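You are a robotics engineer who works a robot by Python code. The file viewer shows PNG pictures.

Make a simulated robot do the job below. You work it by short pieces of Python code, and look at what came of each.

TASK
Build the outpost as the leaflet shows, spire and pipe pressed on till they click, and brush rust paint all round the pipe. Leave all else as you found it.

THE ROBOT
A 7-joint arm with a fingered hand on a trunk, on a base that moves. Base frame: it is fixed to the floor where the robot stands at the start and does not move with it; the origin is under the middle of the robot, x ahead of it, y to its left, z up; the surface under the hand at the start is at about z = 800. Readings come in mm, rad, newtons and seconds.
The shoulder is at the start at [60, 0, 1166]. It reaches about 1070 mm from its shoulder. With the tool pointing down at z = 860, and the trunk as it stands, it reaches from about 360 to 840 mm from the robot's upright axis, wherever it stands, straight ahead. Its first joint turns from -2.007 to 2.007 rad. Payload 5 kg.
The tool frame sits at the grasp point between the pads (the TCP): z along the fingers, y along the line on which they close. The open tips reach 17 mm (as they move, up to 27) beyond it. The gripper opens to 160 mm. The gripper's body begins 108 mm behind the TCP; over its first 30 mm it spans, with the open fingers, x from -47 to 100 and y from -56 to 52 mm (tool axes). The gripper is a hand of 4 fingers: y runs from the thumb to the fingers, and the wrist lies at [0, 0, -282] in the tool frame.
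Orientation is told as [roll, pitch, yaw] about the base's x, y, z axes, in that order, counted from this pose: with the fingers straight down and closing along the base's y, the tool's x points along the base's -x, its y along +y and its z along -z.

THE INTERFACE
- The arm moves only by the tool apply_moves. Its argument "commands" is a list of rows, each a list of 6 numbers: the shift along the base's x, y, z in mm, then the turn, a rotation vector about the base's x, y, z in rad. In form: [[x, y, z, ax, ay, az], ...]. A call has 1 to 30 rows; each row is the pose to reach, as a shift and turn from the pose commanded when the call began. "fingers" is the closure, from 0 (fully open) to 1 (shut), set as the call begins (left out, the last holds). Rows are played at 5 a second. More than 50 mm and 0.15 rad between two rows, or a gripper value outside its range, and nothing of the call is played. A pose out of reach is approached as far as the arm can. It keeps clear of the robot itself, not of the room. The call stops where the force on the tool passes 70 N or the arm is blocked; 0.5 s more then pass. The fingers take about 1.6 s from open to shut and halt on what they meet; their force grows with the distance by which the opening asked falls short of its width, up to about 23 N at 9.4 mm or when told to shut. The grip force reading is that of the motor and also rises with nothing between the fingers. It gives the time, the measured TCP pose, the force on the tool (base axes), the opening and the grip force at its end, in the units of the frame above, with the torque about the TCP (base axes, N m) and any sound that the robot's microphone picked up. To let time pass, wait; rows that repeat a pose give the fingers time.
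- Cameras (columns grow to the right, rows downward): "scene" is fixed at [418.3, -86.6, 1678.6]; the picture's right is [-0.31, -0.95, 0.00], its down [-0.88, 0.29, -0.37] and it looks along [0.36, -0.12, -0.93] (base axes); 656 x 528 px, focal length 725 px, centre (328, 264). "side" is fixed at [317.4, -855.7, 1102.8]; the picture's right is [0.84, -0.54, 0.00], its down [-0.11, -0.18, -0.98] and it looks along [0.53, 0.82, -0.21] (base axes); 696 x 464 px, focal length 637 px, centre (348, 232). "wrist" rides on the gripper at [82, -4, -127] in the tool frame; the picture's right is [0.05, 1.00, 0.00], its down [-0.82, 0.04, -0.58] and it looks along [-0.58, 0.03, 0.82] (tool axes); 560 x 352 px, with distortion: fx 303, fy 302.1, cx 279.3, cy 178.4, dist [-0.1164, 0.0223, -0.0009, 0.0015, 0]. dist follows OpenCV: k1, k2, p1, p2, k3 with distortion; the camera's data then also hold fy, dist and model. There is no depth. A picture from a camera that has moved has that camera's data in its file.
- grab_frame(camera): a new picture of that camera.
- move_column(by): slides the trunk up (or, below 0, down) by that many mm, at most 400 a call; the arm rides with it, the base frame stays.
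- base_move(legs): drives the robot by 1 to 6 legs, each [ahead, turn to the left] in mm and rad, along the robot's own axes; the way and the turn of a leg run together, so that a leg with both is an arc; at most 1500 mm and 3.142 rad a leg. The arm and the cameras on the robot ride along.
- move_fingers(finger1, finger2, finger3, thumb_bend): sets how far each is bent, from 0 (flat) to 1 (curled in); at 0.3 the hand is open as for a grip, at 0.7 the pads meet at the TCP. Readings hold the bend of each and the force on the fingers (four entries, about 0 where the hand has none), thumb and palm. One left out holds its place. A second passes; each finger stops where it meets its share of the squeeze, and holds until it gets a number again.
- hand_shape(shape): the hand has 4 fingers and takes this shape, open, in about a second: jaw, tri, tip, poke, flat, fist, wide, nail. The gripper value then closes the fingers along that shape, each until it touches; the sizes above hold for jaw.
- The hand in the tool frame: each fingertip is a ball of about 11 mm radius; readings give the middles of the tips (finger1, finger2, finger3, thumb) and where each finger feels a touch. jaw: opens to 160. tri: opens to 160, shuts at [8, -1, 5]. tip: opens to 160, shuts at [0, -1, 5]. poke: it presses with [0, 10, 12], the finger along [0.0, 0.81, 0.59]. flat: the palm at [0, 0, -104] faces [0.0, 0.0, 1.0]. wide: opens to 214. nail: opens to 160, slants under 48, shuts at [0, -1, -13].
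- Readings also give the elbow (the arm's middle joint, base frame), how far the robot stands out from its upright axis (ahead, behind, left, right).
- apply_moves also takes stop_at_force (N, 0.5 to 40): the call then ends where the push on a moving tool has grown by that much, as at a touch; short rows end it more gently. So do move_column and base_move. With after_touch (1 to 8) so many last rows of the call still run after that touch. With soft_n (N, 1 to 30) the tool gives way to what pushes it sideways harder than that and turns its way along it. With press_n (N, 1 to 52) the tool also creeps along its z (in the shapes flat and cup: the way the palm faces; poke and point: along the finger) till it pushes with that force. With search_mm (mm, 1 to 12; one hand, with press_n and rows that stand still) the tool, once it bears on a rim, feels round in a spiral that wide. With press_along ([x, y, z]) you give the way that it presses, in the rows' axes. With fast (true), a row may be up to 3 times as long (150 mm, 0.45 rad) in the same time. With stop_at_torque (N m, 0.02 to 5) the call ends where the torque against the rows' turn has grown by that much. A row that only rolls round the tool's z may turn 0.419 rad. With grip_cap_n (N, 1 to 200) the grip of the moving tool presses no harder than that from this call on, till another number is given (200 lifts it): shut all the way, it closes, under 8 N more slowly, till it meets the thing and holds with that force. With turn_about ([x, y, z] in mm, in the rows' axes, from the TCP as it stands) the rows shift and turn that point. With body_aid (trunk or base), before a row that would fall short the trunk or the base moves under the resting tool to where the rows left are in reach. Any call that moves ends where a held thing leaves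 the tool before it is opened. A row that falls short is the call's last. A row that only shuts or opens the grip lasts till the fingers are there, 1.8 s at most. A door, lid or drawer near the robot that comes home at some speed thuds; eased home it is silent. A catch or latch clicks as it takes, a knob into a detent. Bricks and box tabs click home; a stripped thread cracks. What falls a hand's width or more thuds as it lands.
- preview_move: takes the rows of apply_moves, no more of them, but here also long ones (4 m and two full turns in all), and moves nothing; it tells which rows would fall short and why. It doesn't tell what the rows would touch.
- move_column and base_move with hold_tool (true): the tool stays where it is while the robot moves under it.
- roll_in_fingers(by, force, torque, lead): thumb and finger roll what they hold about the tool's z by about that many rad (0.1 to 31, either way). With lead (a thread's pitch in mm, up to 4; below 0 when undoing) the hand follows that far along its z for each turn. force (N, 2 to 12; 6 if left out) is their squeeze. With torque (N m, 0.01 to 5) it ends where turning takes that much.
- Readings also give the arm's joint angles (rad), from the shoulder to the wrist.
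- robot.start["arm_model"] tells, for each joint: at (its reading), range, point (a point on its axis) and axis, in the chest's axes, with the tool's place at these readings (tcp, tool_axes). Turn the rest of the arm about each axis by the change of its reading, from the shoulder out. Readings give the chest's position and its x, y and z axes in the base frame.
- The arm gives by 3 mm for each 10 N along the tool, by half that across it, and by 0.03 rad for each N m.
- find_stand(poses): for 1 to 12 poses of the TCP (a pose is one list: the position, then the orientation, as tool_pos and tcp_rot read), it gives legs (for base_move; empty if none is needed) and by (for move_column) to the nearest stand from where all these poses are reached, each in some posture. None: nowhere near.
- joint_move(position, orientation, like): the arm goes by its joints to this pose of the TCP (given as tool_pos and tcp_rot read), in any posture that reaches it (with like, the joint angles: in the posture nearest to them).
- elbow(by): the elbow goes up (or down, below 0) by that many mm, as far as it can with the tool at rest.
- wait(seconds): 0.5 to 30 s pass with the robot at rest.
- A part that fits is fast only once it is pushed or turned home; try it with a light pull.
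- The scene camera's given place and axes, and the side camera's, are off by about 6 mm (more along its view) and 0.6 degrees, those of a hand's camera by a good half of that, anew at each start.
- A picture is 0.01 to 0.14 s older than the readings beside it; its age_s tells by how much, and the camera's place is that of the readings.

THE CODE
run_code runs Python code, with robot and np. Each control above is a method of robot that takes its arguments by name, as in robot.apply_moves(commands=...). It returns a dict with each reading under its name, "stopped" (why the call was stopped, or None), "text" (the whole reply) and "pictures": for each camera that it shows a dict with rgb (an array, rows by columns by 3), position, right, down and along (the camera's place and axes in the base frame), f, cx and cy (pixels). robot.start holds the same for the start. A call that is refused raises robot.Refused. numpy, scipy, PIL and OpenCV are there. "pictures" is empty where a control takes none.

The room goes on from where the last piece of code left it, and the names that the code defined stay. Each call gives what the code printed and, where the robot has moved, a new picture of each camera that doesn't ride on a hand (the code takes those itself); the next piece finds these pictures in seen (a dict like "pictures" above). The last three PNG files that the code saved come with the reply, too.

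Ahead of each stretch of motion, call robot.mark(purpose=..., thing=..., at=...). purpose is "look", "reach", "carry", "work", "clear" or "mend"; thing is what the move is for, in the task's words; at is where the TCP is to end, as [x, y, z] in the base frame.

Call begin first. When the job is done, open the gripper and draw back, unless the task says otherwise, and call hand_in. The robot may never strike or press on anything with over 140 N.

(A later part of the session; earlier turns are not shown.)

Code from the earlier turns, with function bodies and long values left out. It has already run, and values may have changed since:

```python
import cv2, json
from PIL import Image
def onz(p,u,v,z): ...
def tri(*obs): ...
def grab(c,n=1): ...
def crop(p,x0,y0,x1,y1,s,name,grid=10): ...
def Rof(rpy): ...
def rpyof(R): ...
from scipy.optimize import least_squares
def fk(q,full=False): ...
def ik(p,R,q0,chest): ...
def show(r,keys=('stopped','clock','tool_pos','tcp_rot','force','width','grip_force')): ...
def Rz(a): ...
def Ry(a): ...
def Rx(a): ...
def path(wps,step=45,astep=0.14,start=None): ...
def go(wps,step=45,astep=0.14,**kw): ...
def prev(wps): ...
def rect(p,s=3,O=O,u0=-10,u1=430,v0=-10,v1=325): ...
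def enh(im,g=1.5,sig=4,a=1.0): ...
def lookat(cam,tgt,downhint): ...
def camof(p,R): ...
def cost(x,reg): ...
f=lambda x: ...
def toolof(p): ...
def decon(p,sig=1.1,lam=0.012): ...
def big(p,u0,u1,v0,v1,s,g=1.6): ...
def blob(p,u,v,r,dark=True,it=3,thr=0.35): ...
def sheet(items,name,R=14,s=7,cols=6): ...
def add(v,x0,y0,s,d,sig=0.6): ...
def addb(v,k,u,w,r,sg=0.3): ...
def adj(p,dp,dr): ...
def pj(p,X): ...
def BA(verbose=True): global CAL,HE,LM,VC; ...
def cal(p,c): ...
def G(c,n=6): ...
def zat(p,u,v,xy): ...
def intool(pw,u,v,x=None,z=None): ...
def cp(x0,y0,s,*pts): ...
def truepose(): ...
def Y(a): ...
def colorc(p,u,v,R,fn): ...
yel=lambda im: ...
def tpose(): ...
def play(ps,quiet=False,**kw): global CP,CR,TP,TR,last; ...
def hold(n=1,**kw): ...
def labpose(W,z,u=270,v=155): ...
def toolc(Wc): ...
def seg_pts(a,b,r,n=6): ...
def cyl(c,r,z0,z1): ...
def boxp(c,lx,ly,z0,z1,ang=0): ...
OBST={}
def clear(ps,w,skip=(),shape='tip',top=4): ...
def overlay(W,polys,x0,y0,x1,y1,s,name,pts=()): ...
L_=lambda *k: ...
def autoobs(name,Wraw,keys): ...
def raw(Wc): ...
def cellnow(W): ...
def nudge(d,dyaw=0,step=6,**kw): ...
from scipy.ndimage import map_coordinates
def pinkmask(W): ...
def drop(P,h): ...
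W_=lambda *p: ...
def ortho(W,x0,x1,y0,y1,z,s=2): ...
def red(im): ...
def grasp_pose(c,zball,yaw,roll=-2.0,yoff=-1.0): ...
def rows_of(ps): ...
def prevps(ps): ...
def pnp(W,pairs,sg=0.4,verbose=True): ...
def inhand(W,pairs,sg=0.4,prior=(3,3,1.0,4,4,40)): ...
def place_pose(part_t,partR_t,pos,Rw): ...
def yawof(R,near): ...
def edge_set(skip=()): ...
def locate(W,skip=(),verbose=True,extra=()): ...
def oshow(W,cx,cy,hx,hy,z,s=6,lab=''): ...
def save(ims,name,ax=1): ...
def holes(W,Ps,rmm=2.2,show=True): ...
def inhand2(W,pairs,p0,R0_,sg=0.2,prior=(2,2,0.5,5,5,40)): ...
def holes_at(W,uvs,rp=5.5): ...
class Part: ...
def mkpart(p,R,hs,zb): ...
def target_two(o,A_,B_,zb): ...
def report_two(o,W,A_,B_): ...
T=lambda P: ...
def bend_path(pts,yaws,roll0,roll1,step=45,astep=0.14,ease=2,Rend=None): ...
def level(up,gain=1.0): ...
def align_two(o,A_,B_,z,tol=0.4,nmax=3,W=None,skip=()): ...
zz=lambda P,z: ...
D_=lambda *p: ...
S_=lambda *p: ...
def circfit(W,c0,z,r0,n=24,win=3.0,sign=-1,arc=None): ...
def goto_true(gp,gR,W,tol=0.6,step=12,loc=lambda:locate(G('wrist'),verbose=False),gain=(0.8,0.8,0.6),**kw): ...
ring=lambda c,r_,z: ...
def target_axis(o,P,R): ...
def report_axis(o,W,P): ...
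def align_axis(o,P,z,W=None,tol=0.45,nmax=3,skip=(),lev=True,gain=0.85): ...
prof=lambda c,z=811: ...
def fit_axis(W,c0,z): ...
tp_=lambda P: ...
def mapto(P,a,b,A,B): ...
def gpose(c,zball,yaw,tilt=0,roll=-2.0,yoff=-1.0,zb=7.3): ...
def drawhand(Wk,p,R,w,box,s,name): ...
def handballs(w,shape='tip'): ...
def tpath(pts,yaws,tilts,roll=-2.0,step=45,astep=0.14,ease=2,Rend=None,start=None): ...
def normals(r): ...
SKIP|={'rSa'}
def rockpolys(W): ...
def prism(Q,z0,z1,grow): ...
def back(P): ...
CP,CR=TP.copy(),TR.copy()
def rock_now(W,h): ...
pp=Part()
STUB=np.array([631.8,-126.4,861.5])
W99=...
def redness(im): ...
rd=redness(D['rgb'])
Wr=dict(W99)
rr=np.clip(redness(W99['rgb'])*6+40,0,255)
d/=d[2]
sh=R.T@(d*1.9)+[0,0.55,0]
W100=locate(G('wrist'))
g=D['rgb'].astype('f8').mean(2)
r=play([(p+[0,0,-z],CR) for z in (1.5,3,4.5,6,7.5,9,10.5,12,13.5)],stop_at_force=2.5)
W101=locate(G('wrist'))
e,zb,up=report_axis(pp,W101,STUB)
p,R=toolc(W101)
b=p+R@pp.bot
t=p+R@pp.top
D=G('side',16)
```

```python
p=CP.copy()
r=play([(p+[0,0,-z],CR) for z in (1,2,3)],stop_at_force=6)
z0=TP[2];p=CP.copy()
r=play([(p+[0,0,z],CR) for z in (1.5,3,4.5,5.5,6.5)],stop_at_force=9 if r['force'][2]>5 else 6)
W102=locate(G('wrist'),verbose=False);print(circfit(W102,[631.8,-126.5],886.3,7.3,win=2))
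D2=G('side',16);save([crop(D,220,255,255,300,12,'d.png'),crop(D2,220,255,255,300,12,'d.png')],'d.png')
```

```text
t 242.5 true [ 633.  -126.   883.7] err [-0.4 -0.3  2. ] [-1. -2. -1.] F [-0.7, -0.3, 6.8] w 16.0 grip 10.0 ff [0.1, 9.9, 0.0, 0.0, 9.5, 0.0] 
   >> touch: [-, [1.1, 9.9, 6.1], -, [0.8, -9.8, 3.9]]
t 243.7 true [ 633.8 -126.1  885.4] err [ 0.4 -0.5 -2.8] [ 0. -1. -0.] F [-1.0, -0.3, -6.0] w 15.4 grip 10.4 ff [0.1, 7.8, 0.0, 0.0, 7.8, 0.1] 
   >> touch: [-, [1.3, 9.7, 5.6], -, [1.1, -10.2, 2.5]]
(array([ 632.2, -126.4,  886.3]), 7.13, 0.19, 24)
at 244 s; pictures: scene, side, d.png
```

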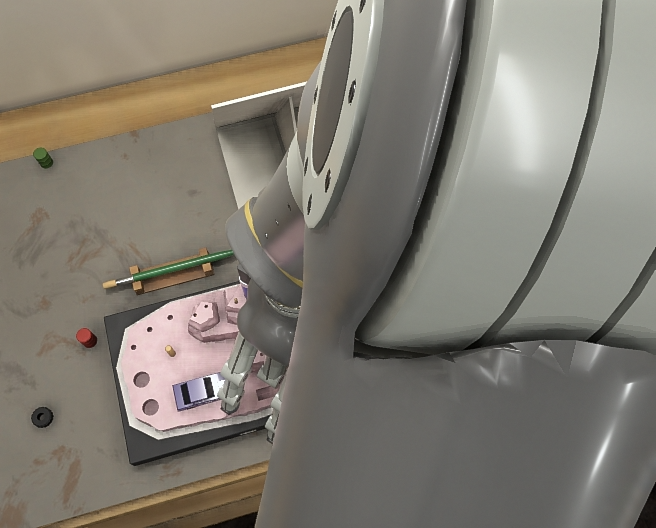

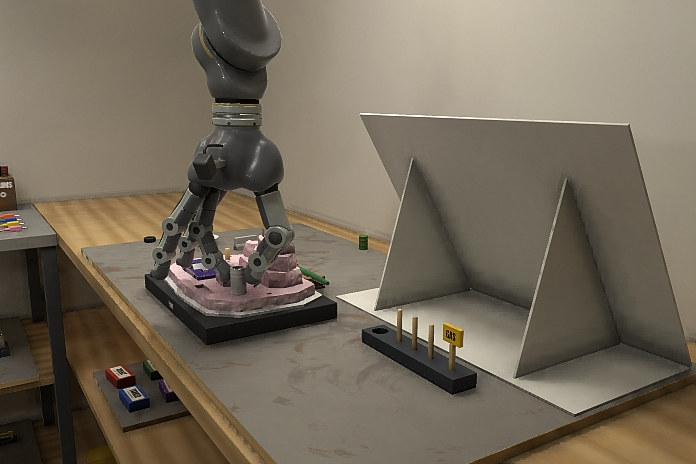

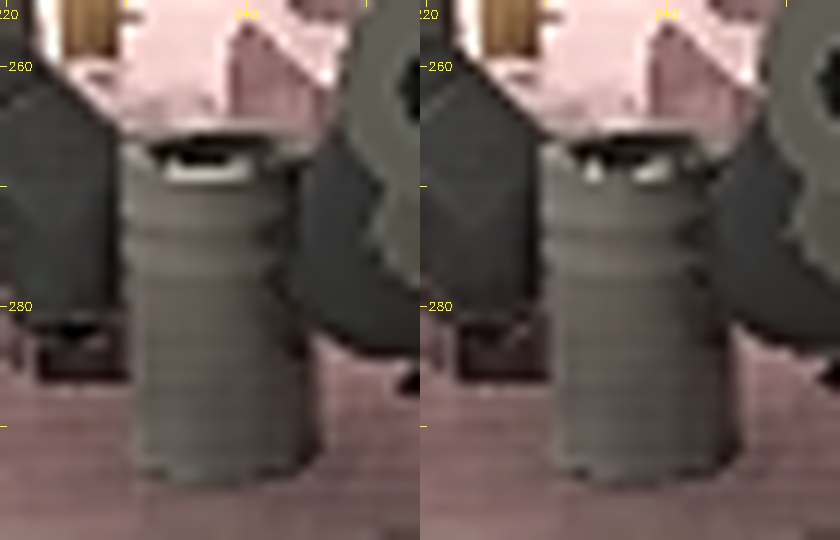

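```python
robot.mark(purpose='clear',thing='pipe',at=[630,-124,925])
r=go([(CP+[0,0,-2.8],CR)],quiet=True)
r=hold(1,fingers=0.8)
OBST['pipe']=cyl((631.9,-126.4),10.4,853,886.3);OBST.pop('stub')
BAR=np.array([813.8,254.9,834.3])
gp,gR=gpose(BAR,811+18.5,-86.9,0,roll=-1.5,yoff=-1.3);hp=gp+[0,0,32]
p1=CP+[-1,1,36]
ps0=path([(CP+[0,0,14],CR),(p1,CR)],step=25)
ps=tpath([[628,-40,945],[690,120,940],[795,238,895],hp],[40,25,-35,-82,-86.9],[0]*5,roll=-1.5,start=(p1,CR),ease=1)
clear(ps,60,top=5);print(len(ps))
if prevps(ps0+ps):
    play(ps0,quiet=True)
    robot.mark(purpose='reach',thing='barrier',at=[float(a) for a in gp])
    r=play(ps,fingers=0.62)
    W103=G('wrist');Image.fromarray(cv2.resize(W103['rgb'],None,fx=2,fy=2,interpolation=cv2.INTER_CUBIC)).save('w.png')
    def rectp(c,lx,ly,z,ang): return np.array([[a*lx/2,b*ly/2,0] for a,b in ((1,1),(1,-1),(-1,-1),(-1,1))])@Rz(ang).T+[c[0],c[1],z]
    overlay(W103,[rectp(BAR,45.6,7.3,834.3,3.1),rectp(BAR,45.6,12,811,3.1)],210,85,335,165,9,'a.png')
```

```text
t 245.7 true [ 632.6 -125.6  883.8] err [-0.8  0.1 -1.6] [-2. -1.  0.] F [-0.5, 0.1, 0.5] w 31.3 grip 0.0 ff [0.0, 0.0, 0.0, 0.0, 0.0, 0.0] 
   >> mean force: [-0.41, 0.17, -0.23]
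clearance [('barrier', 22.3), ('slab3', 23.4), ('tower', 27.3), ('pipe', 28.4), ('slab2', 29.0)]
18
every row is in reach
t 250.9 true [812.8 257.5 868.7] err [-2.1  2.5 -0.2] [-1.  3.  1.] F [-0.8, 0.4, 0.3] w 60.1 grip 0.2 ff [0.1, 0.0, 0.0, 0.0, 0.0, 0.0]
at 251 s; pictures: scene, side, w.png, a.png
```

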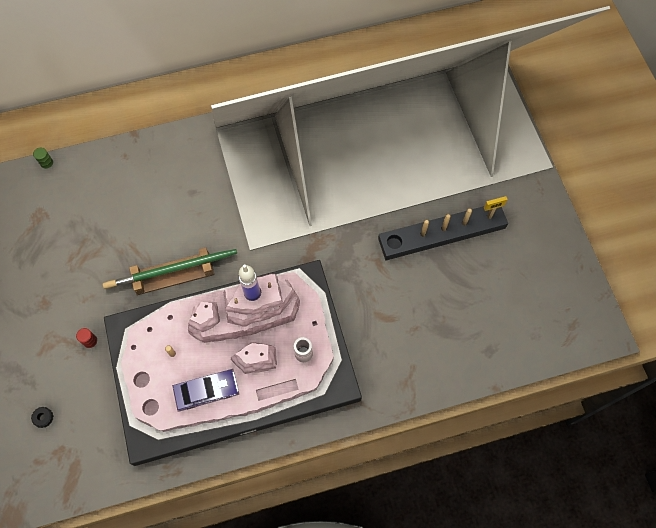

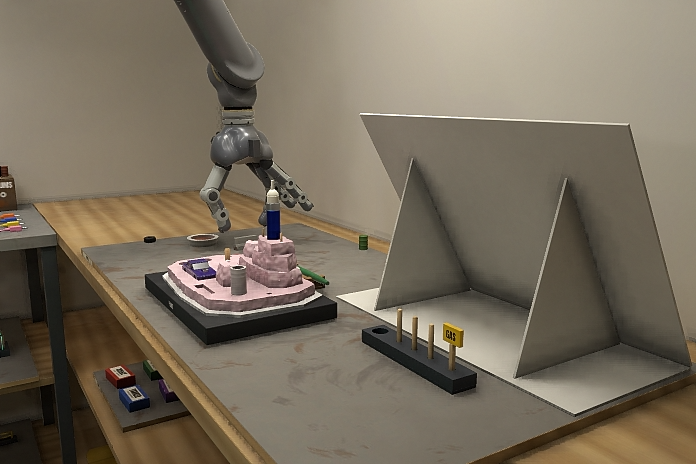

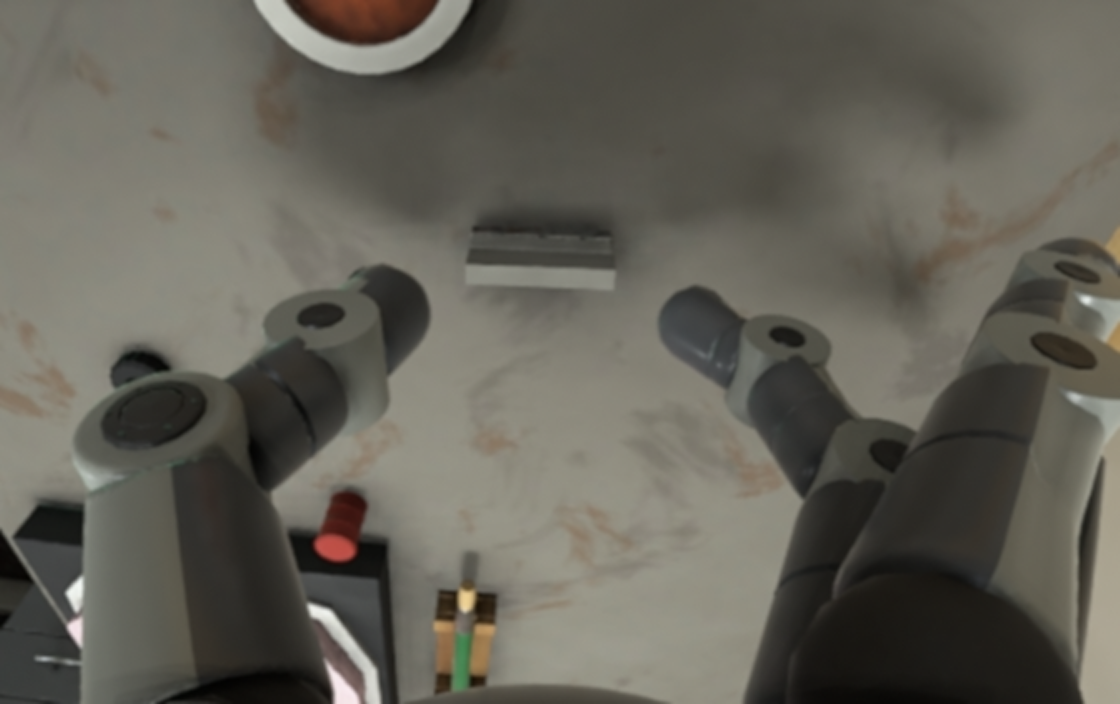

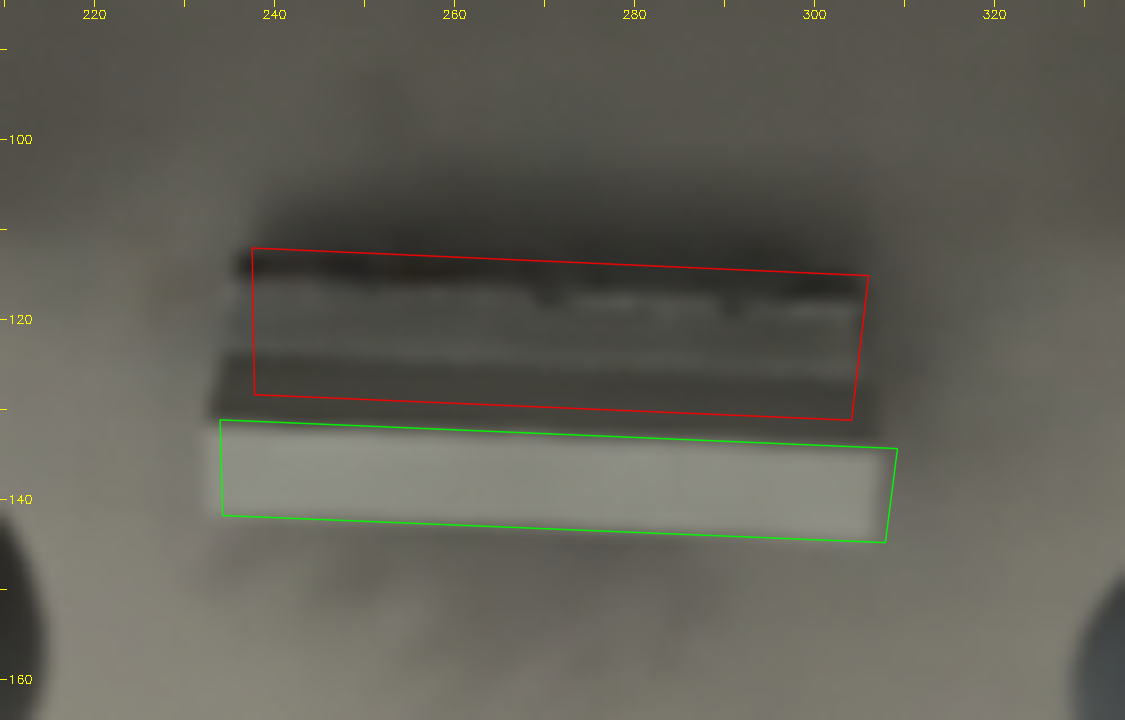

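```python
def rectfit(W,c,ang,z,lx=45.2,ly=7.3,sign=1,win=2.0,ends=True):
    g=W['rgb'].astype('f8').mean(2);x=np.array([c[0],c[1],ang,lx,ly])
    for it in range(3):
        Rm=Rz(x[2]);ex,ey=Rm[:,0],Rm[:,1];C=np.array([x[0],x[1],z]);E=[]
        S_=[(C+ex*t*x[3]/2+s*ey*x[4]/2,s*ey,1,s) for s in (1,-1) for t in np.linspace(-.85,.85,10)]
        if ends:S_+=[(C+ey*t*x[4]/2+s*ex*x[3]/2,s*ex,0,s) for s in (1,-1) for t in (-.4,0,.4)]
        for P,n,k,s in S_:
            ss=np.arange(-win,win+.01,0.1);uv=pj(W,P+ss[:,None]*n);pr=map_coordinates(g,[uv[:,1],uv[:,0]],order=1);gr=-sign*cv2.GaussianBlur(np.gradient(pr)[:,None],(0,0),3.0)[:,0];i=gr.argmax()
            w=np.clip(gr-0.6*gr[i],0,None)*(abs(ss-ss[i])<1.2)
            if gr[i]>0.15 and 2<i<len(ss)-3:E.append((P+n*(w@ss)/w.sum(),k,s))
        def f(y):
            Rm=Rz(y[2]);return np.r_[[((P[:2]-y[:2])@Rm[:2,k])*s-y[3+k]/2 for P,k,s in E],(y[3]-lx)*0.05,(y[4]-ly)*0.05,(y[:2]-c[:2])*0.01]
        s=least_squares(f,x,loss='soft_l1',f_scale=0.15);x=s.x
    print('rect',x.round(2),len(E),round(float(np.median(abs(s.fun))),2));return x
xb=rectfit(W103,BAR+[-1,0,0],3.1,834.3)
gp,gR=gpose(xb[:2],811+18.5,xb[2]-90,0,roll=-1.5,yoff=-1.3)
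err=toolc(W103)[0]-CP
r=go([(gp-err*[0.8,0.8,0.6],gR)],step=11)
W104=G('wrist');xb=rectfit(W104,xb[:2],xb[2],834.3);p,R=toolc(W104);off=R.T@(np.r_[xb[:2],829.5]-p);print(off)
if abs(off[0])>1.0:
    nudge(R[:,0]*off[0]*0.7,quiet=True);W104=G('wrist');xb=rectfit(W104,xb[:2],xb[2],834.3);p,R=toolc(W104);off=R.T@(np.r_[xb[:2],829.5]-p);print(off)
print(last['bend'])
r=robot.move_fingers(finger2=0.7,thumb_bend=0.7);print(r['text']);normals(r)
W105=G('wrist');xb2=rectfit(W105,xb[:2],xb[2],834.3,ends=False)
save([crop(W104,190,110,350,200,5,'a.png'),crop(W105,190,110,350,200,5,'a.png')],'a.png')
```

```text
rect [812.8 254.8   3.3  45.6   7. ] 26 0.03
t 251.9 true [816.1 252.3 835.7] err [ 0.6 -0.4 -1.3] [-0.  2. -1.] F [-0.4, -0.5, 0.5] w 60.1 grip 0.0 ff [0.1, 0.1, 0.1, 0.1, 0.1, 0.0] 
rect [812.8 254.1   3.2  45.2   7. ] 20 0.06
[ 1.9 -3.3  6.1]
rect [813.5 255.2   2.8  45.4   7. ] 26 0.06
[-0.2 -1.2  6.3]
[0.02, 0.55, 0.02, 0.55]
clock: 253.7
tool_pos: [816.0, 254.9, 835.7]
tcp_rot: [0.025, -0.004, -1.514]
force: [-0.4, 0.7, -0.1]
mean force: [0.34, -0.09, -0.04]
torque: [-0.03, 0.03, -0.04]
width: 141.1
grip_force: 2.6
shape: fingers
bend: [0.02, 0.57, 0.02, 0.64]
finger forces: [0.1, 2.4, 0.0, 0.0, 2.5, 0.0]
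fingertips: [[30.1, 123.8, -12.7], [-0.6, 36.5, 10.0], [-30.0, 124.3, -14.8], [0.2, -29.4, 6.8]]
touch: [-, [-0.2, 28.2, 9.2], -, [-0.1, -18.6, 7.0]]
joint angles: [-0.471, 1.065, -0.059, 1.473, -0.099, 0.677, 0.15]
elbow: [571.0, 160.5, 1417.7]
trunk travel left (down, up): [-875.0, 115.0]
robot x, y, heading: [190.9, 1.9, -0.004]
stands out: [766.0, 302.0, 362.0, 345.0]
chest position: [191.2, -1.1, 1265.0]
chest axes: [[1.0, 0.0, -0.0001], [0.0, 1.0, -0.0002], [0.0001, 0.0002, 1.0]]
n [-1.  -0.   0.1] len 8.3 az -180 el 4
n [1. 0. 0.] len 10.8 az 2 el 0
rect [813.5 255.    3.8  45.2   7. ] 18 0.1
at 254 s; pictures: scene, side, a.png
```

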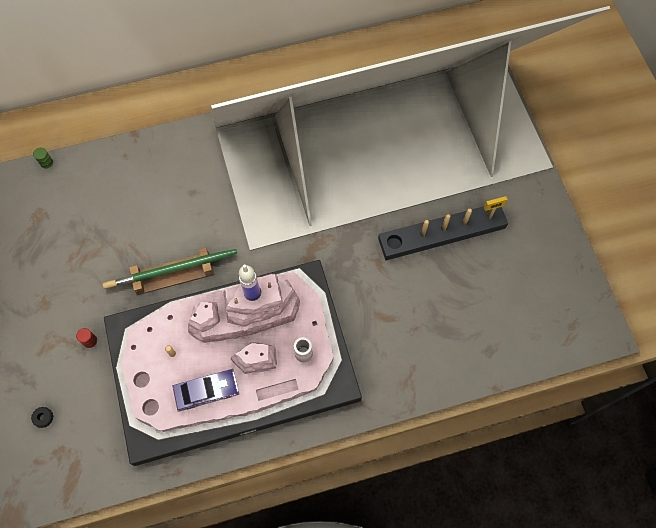

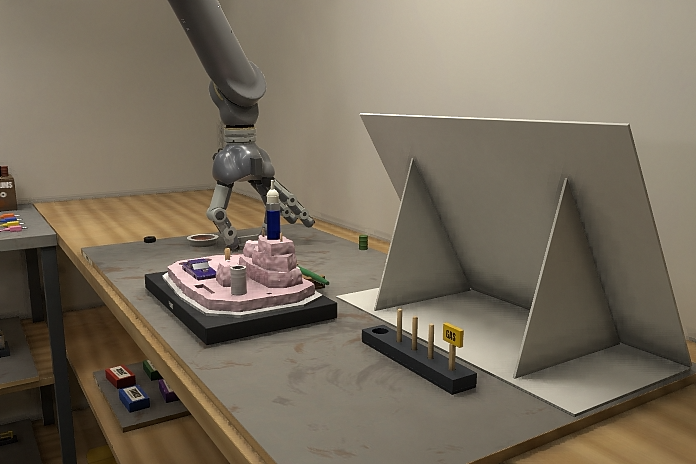

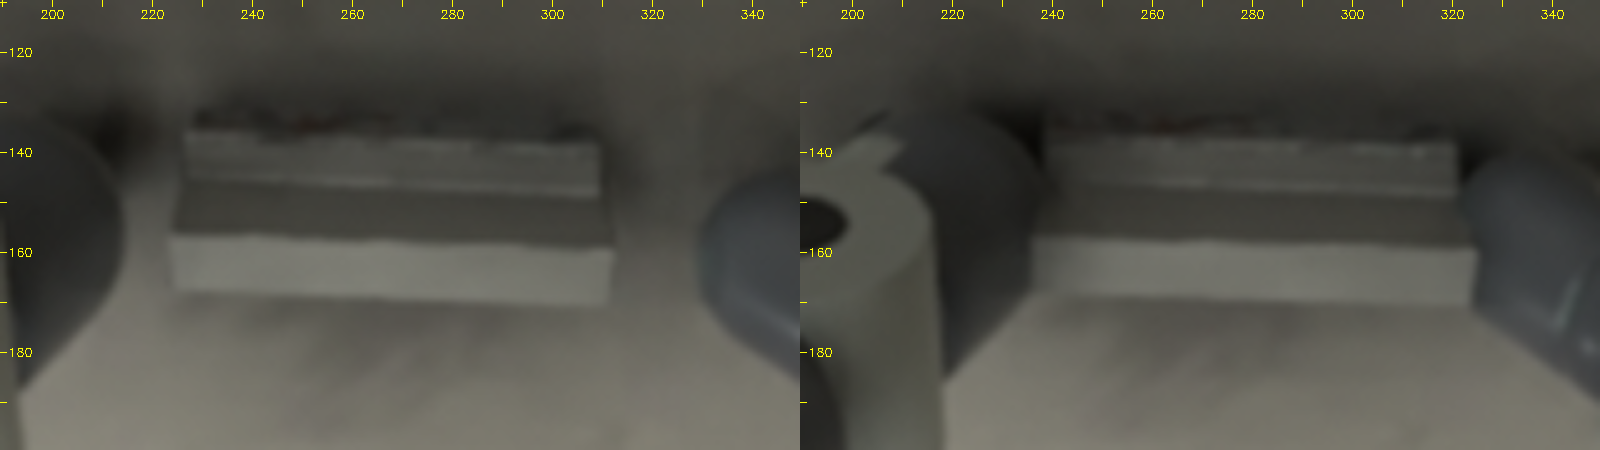

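```python
xb2=rectfit(W105,xb[:2]+[6.5,0.2],3.8,834.3,lx=45.4,ly=7.0)
p,R=toolc(W105);ex=Rz(xb2[2])[:,0];C=np.r_[xb2[:2],834.3]
oB=mkpart(p,R,[C+ex*22.7,C-ex*22.7],811)
BL=(LM['bFL']+LM['bRL'])/2;BR=(LM['bFR']+LM['bRR'])/2;dd=(BL-BR)/np.linalg.norm(BL-BR);BC=(BL+BR)/2;BA,BB=BC+dd*22.7,BC-dd*22.7
tp,tR=target_two(oB,BA,BB,861);y0=yawof(CR,-87);y1=yawof(tR,0);print(tp,y0,y1)
robot.mark(purpose='carry',thing='barrier',at=[float(a) for a in tp-[0,0,11]])
ps=tpath([CP+[-3,-3,40],[700,160,920],[606,0,925],[600,-80,912],tp],[y0,y0+3,-45,y1-4,y1,y1],[0]*6,roll=-1.5,step=36,Rend=tR)
OBST.pop('barrier');clear(ps,50,top=5)
if prevps(ps):
    r=play(ps);normals(r)
    W106=locate(G('wrist'));report_two(oB,W106,BA,BB)
    def barpolys(W):
        p,R=toolc(W);a,b=[p+R@x for x in oB.top];c=(a+b)/2;an=np.degrees(np.arctan2(*(a-b)[1::-1]));return [rectp(c,45.4,7,c[2],an),rectp(c,45.4,12,c[2]-23.3,an),L_('bFL','bFR','bRR','bRL')]
    overlay(W106,barpolys(W106),210,100,350,190,8,'a.png')
    D=G('side',12);overlay(D,barpolys(W106),175,250,235,305,14,'d.png')
```

```text
rect [820.1 255.4   3.6  46.    7. ] 26 0.04
[600.7 -91.2 886.2] -86.73489098498055 -2.181708985722082
clearance [('car', 2.9), ('pipe', 9.4), ('cell', 15.7), ('foam', 15.8), ('rockL', 19.2)]
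every row is in reach
t 257.6 true [599.4 -91.3 884.4] err [-1.3 -0.2 -1.8] [ 3.  1. -1.] F [0.2, 0.2, 0.3] w 139.4 grip 2.9 ff [0.1, 3.3, 0.0, 0.0, 3.1, 0.1] 
   >> touch: [-, [0.0, 29.9, 10.6], -, [-0.3, -16.2, 6.8]]
n [ 0.1 -1.  -0.1] len 4.7 az -84 el -7
n [0. 1. 0.] len 10.8 az 90 el 0
locate [ 1.2  0.2 -0.4] [ 0.  -0.1 -1. ] [] {'B1': (5, -0.2), 'B2': (7, -0.0), 'bF': (9, 0.1), 'bL': (1, -0.5), 'bR': (1, -0.2)}
bottom z 858.9 858.8 off [ 0.1 -0. ] [ 0.1 -0. ] dyaw 0.02 tilt [ 1. -2.]
at 258 s; pictures: scene, side, a.png, d.png
```

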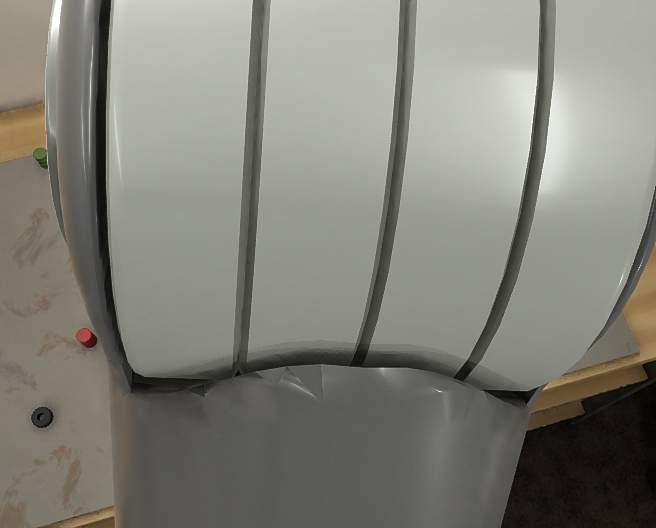

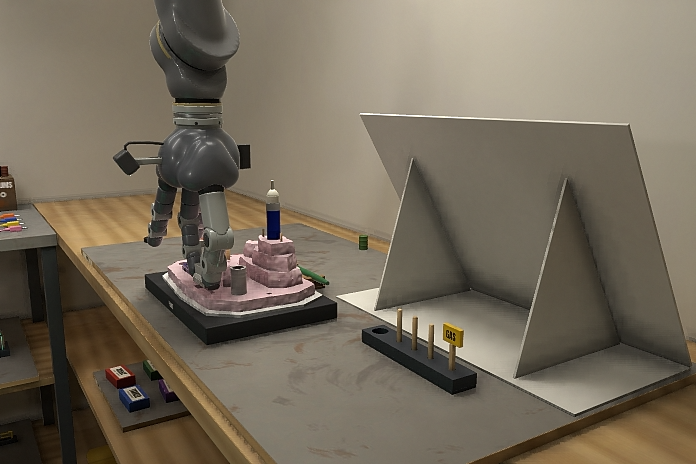

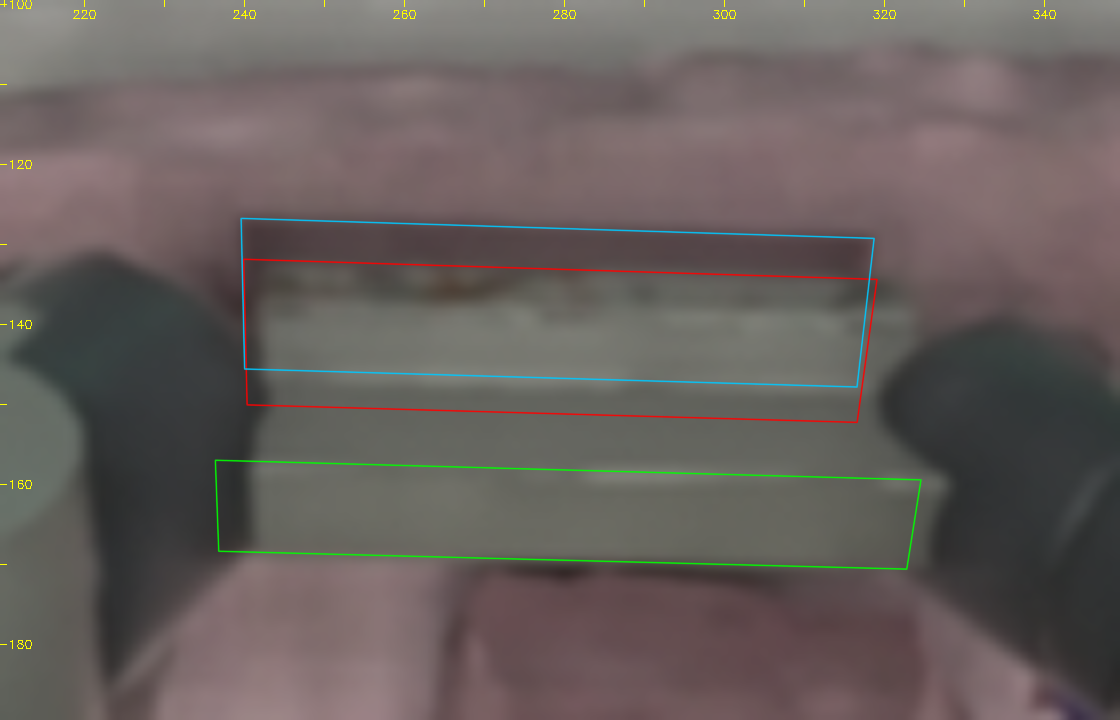

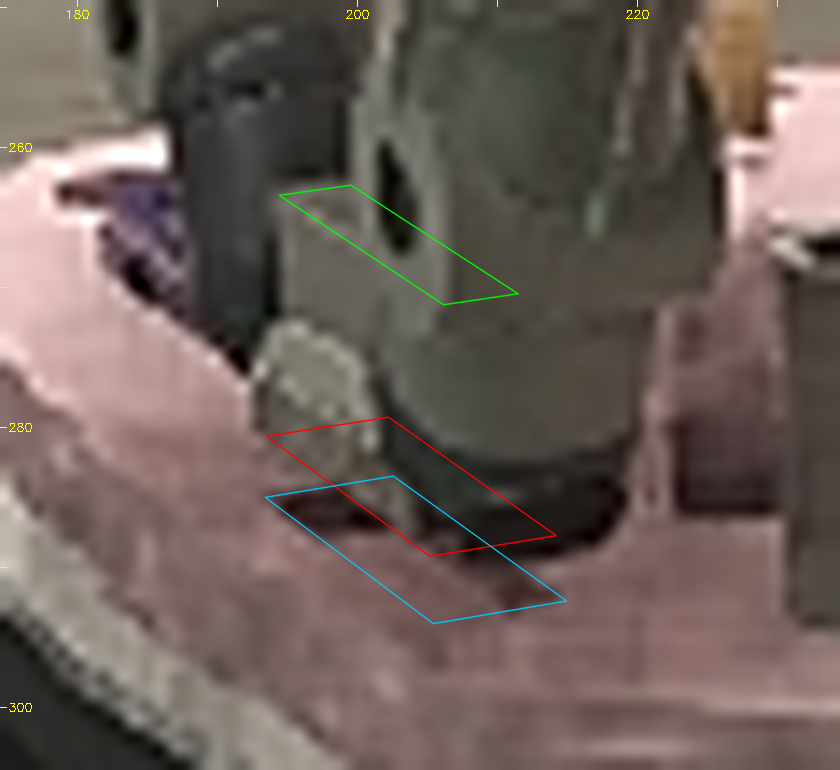

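```python
print(last['bend'],last['fingertips'])
g=W106['rgb'].astype('f8');rd=redness(W106['rgb'])
print('    ',np.arange(314,332))
for v in (128,131,134,137,140,143,161,164): print(v,g[v,314:332].mean(1).round().astype(int))
for v in (128,131,134,137): print(v,rd[v,314:332].round().astype(int))
g0=W105['rgb'].astype('f8')
for v in (137,140,143,161,164): print('105',v,g0[v,314:332].mean(1).round().astype(int))
print('cols',np.arange(124,142))
for u in (250,285,305): print(u,g[124:142,u].mean(1).round().astype(int),rd[124:142,u].round().astype(int))
save([crop(W105,215,110,345,190,6,'a.png'),crop(W106,215,110,345,190,6,'a.png')],'a.png')
```

```text
[0.02, 0.57, 0.02, 0.65] [[30.1, 123.8, -12.7], [0.7, 34.5, 10.2], [-30.0, 124.3, -14.8], [-0.7, -27.0, 6.5]]
     [314 315 316 317 318 319 320 321 322 323 324 325 326 327 328 329 330 331]
128 [ 96  96  97  97  99  99  99 100 100 103 106 108 109 110 111 112 112 112]
131 [ 67  66  66  69  78  90  97  99  98 100 103 106 106 107 106 106 107 106]
134 [ 75  72  71  72  77  83  86  88  91  94  98 100  99  99  98  99  98  97]
137 [81 74 72 72 74 77 79 83 86 88 89 90 90 90 90 89 90 90]
140 [113 107  98  96  95  95  97  98  98  95  88  83  83  83  82  80  78  74]
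143 [108 106 104 102 100  98  95  95  93  87  76  66  62  60  61  60  60  60]
161 [95 95 94 93 93 93 94 96 95 94 92 91 91 82 66 51 47 49]
164 [95 95 94 93 92 91 90 88 86 84 83 82 72 56 47 48 48 49]
128 [16 16 17 16 17 17 16 16 18 18 17 18 17 18 17 17 17 18]
131 [20 20 21 23 22 19 18 17 17 17 17 17 17 18 18 17 17 17]
134 [ 9 10 11 12 13 11 10 11 12 13 14 15 15 16 17 17 17 17]
137 [ 1  0  1  0  0  0  0  1  3  6 10 12 15 16 16 17 17 17]
105 137 [34 35 36 39 40 40 37 32 30 28 29 29 31 32 34 35 36 37]
105 140 [73 66 63 63 64 63 57 41 25 20 19 21 22 25 28 30 33 36]
105 143 [66 65 65 64 64 63 56 41 22 14 17 25 33 39 41 42 43 43]
105 161 [103 102 102 101 100  99 100  99  99  98  92  74  56  53  55  56  58  60]
105 164 [104 104 104 104 103 102 102 100 100  97  87  67  57  58  59  60  62  63]
cols [124 125 126 127 128 129 130 131 132 133 134 135 136 137 138 139 140 141]
250 [105 104  97  84  75  72  72  72  75  85  90  86  85  96 105 108 109 110] [15 15 15 16 16 17 18 16 12  6  3  4  5  5  3  0  0 -1]
285 [109 107 105 100  87  77  76  76  76  83  94  99  97  97 103 108 113 117] [16 15 16 15 17 17 16 16 14  9  4  2  1  0  0 -1  0  0]
305 [108 106 106 105  97  84  76  74  74  76  84  92  93  92 101 117 121 118] [18 18 18 17 17 17 19 18 15 13  7  3  2  1  0 -1 -1 -1]
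at 258 s; pictures: a.png
```

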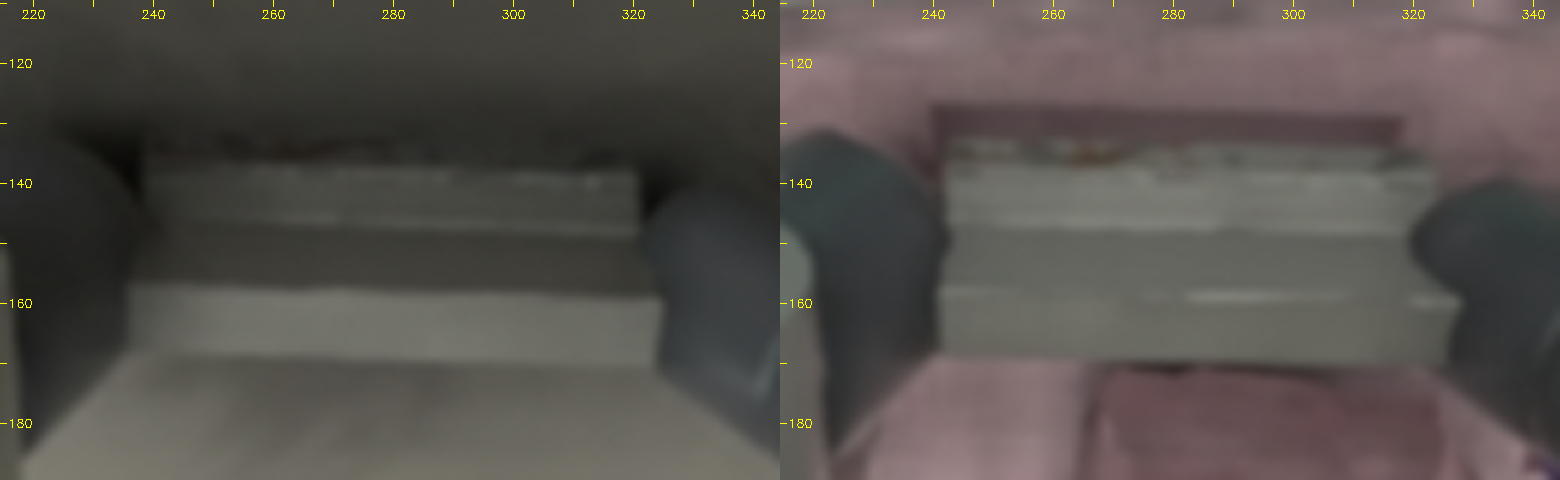

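```python
sh=np.array([0,1.8,0]);oB.top=[x+sh for x in oB.top];oB.bot=[x+sh for x in oB.bot]
r=go([(CP+[-0.1,-1.7,-4.3],CR)],step=6,quiet=True);print(last['fingertips'],last['finger forces'])
W107=locate(G('wrist',4));e,da,zb,up=report_two(oB,W107,BA,BB)
overlay(W107,barpolys(W107),210,110,350,190,8,'a.png');crop(W107,210,110,350,190,8,'b.png')
```

```text
[[30.1, 123.8, -12.7], [0.7, 34.5, 10.2], [-30.0, 124.3, -14.8], [-0.7, -27.0, 6.5]] [0.0, 3.2, 0.0, 0.0, 3.1, 0.1]
locate [ 0.5 -0.3 -0.8] [-0.1 -0.1 -0.3] [] {'B1': (1, 2.0), 'B2': (5, -0.2), 'bF': (9, 0.0), 'bL': (1, 0.2), 'bR': (1, 0.2)}
bottom z 854.1 854.0 off [-0.5  1. ] [-0.5  1. ] dyaw 0.03 tilt [ 0. -2.]
at 258 s; pictures: scene, side, a.png, b.png
```

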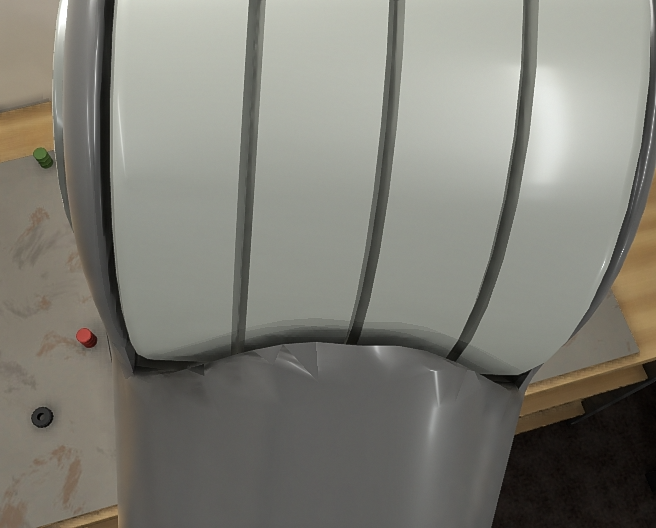

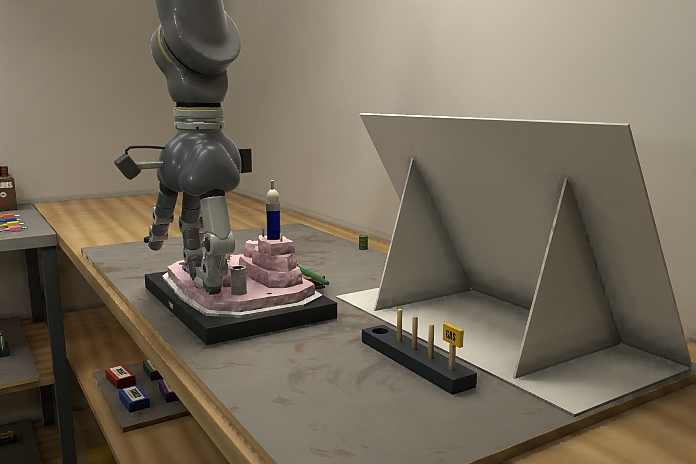

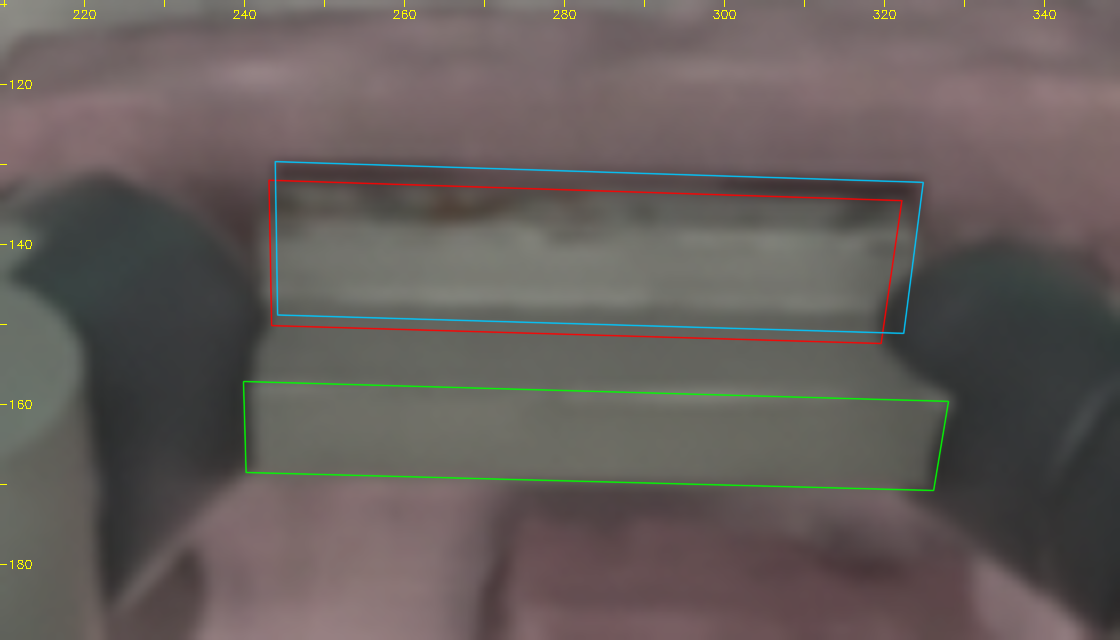

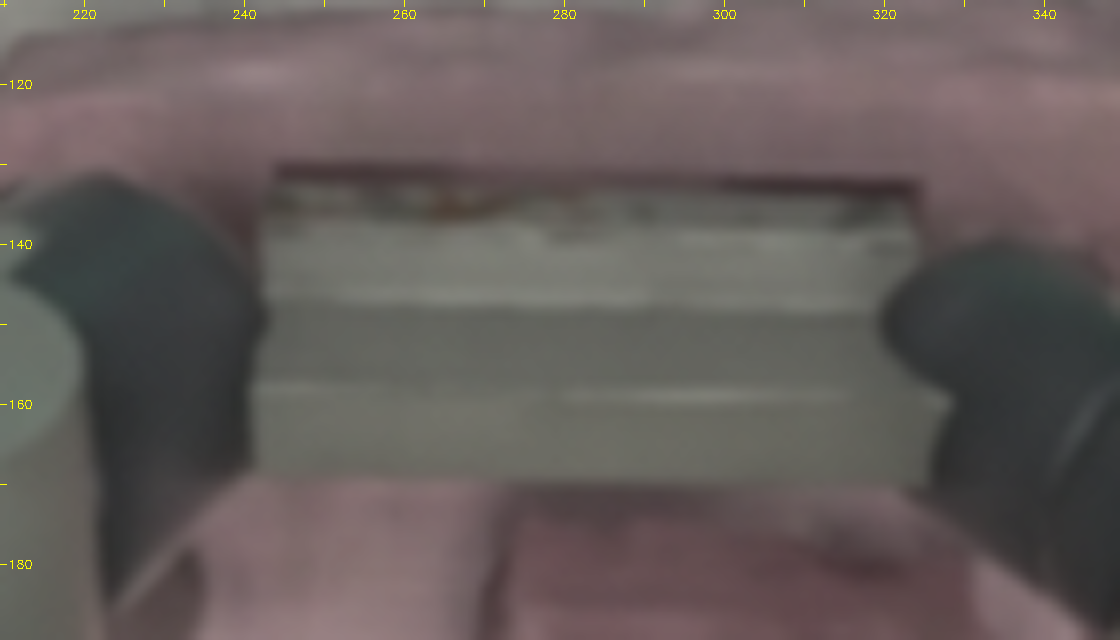

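```python
p=CP+[-0.4,0.7,0]
r=play([(p+[0,0,-z],CR) for z in (0.0,0.8,2,3.2,4.4,5.6,6.8)],stop_at_force=1.5);normals(r)
W108=locate(G('wrist',4));e,da,zb,up=report_two(oB,W108,BA,BB)
overlay(W108,barpolys(W108),210,110,350,190,8,'a.png');crop(W108,210,110,350,190,8,'b.png')
```

```text
t 260.1 true [599.6 -92.4 876.6] err [-0.6 -0.3  0. ] [-0. -2. -0.] F [-0.3, -0.5, 0.3] w 139.5 grip 4.0 ff [0.0, 3.3, 0.1, 0.0, 3.7, 0.0] STOP stopped in row 7: the force on the tool changed by as much as was aske
   >> touch: [-, [-0.3, 30.4, 9.6], -, [0.8, -19.4, 9.1]]
n [ 0.2 -1.   0.1] len 4.3 az -79 el 7
n [-0.1  0.9 -0.3] len 8.2 az 99 el -17
locate [ 0.3 -1.2 -0.4] [-0.  -0.4  0.2] [] {'B2': (4, -0.3), 'bF': (3, -0.0)}
bottom z 851.1 851.1 off [0.7 0.7] [0.7 0.7] dyaw 0.02 tilt [-2.  0.]
at 260 s; pictures: scene, side, a.png, b.png
```

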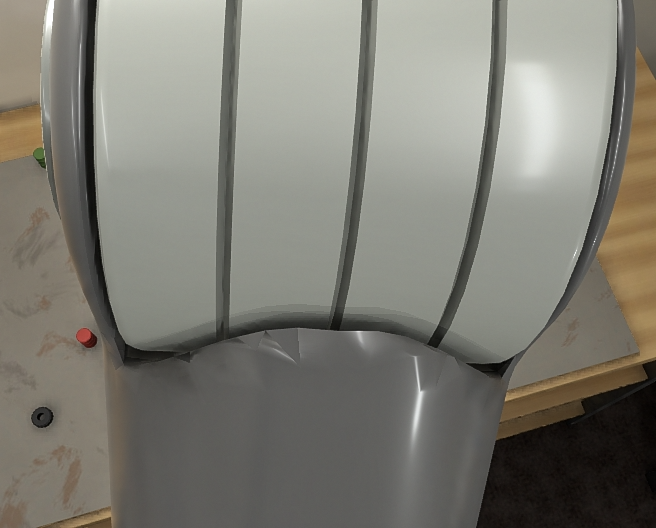

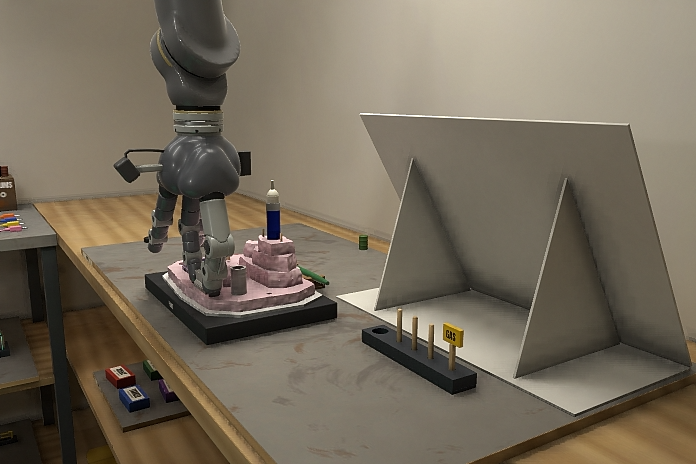

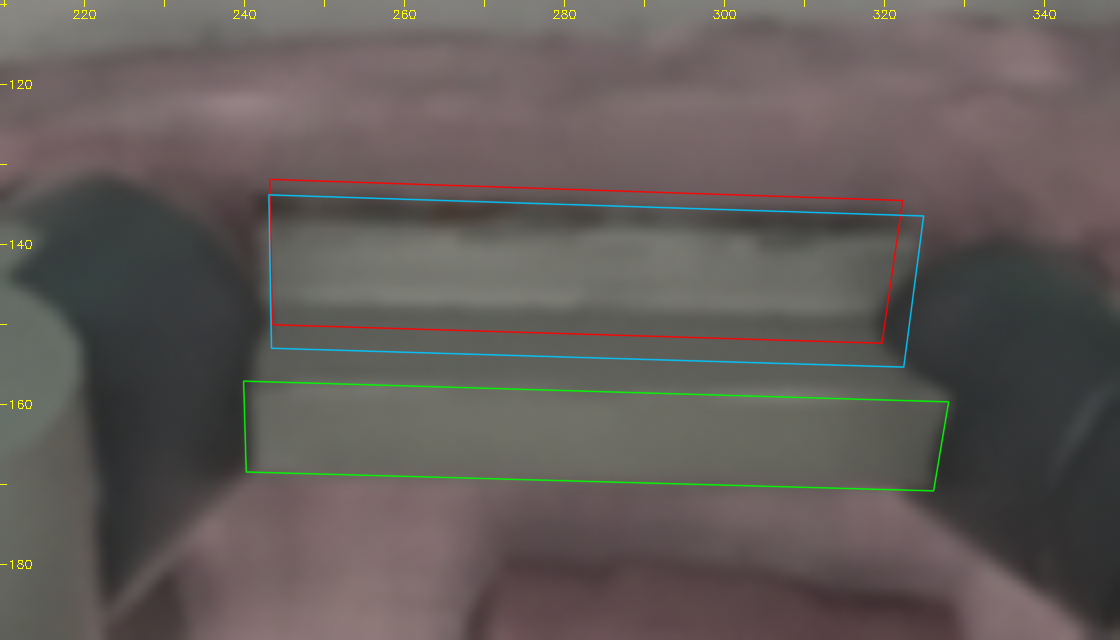

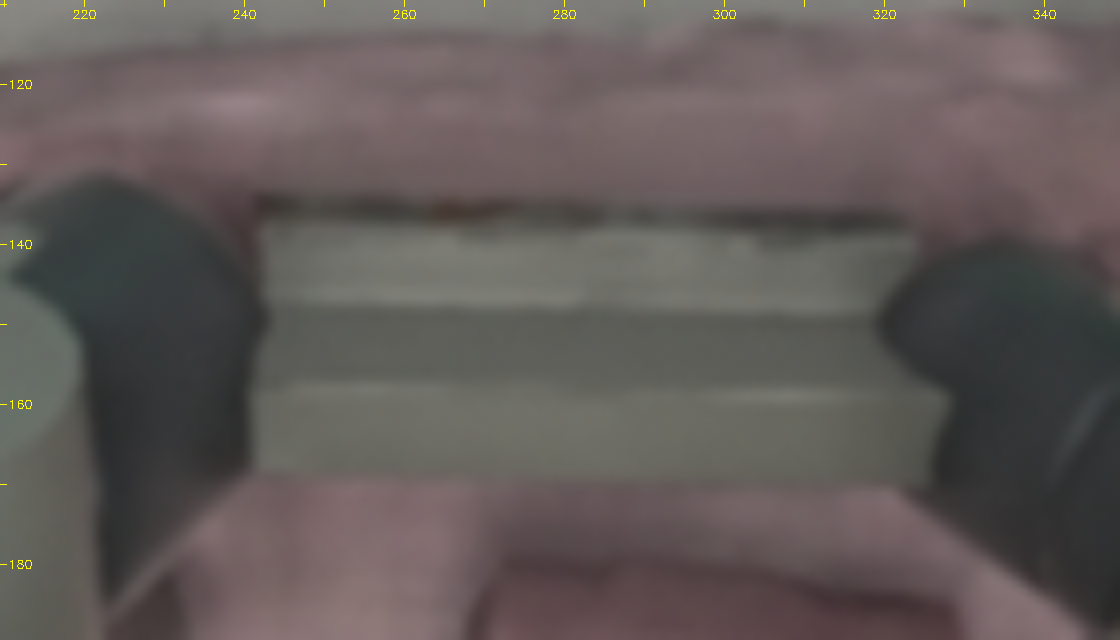

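```python
robot.mark(purpose='clear',thing='barrier',at=[600,-90,915])
r=robot.move_fingers(finger2=0.53,thumb_bend=0.615);print(r['fingertips'],r['finger forces'],[l for l in r['text'].split('\n') if 'heard' in l])
SKIP|={'b','bB','bF','bL','bR'}
W109=locate(G('wrist'));crop(W109,210,110,350,190,8,'b.png')
for z in (872,873,874): rectfit(W109,BC[:2],88.35,z,lx=45.4,ly=7,ends=False,win=1.5)
```

```text
[[30.1, 123.8, -12.7], [-0.4, 44.9, 8.6], [-30.0, 124.3, -14.8], [0.4, -32.1, 3.8]] [0.0, 0.0, 0.0, 0.0, 0.1, 0.1] []
locate [ 0.1 -0.6 -0.8] [ 0.1 -0.2 -0.1] [] {'B1': (1, 0.8), 'B2': (5, -0.2)}
rect [600.6 -85.8  88.1  45.4   7. ] 15 0.1
rect [600.  -85.7  88.   45.4   7. ] 13 0.05
rect [601.  -85.8  94.   45.4   7. ] 4 0.09
at 261 s; pictures: scene, side, b.png
```

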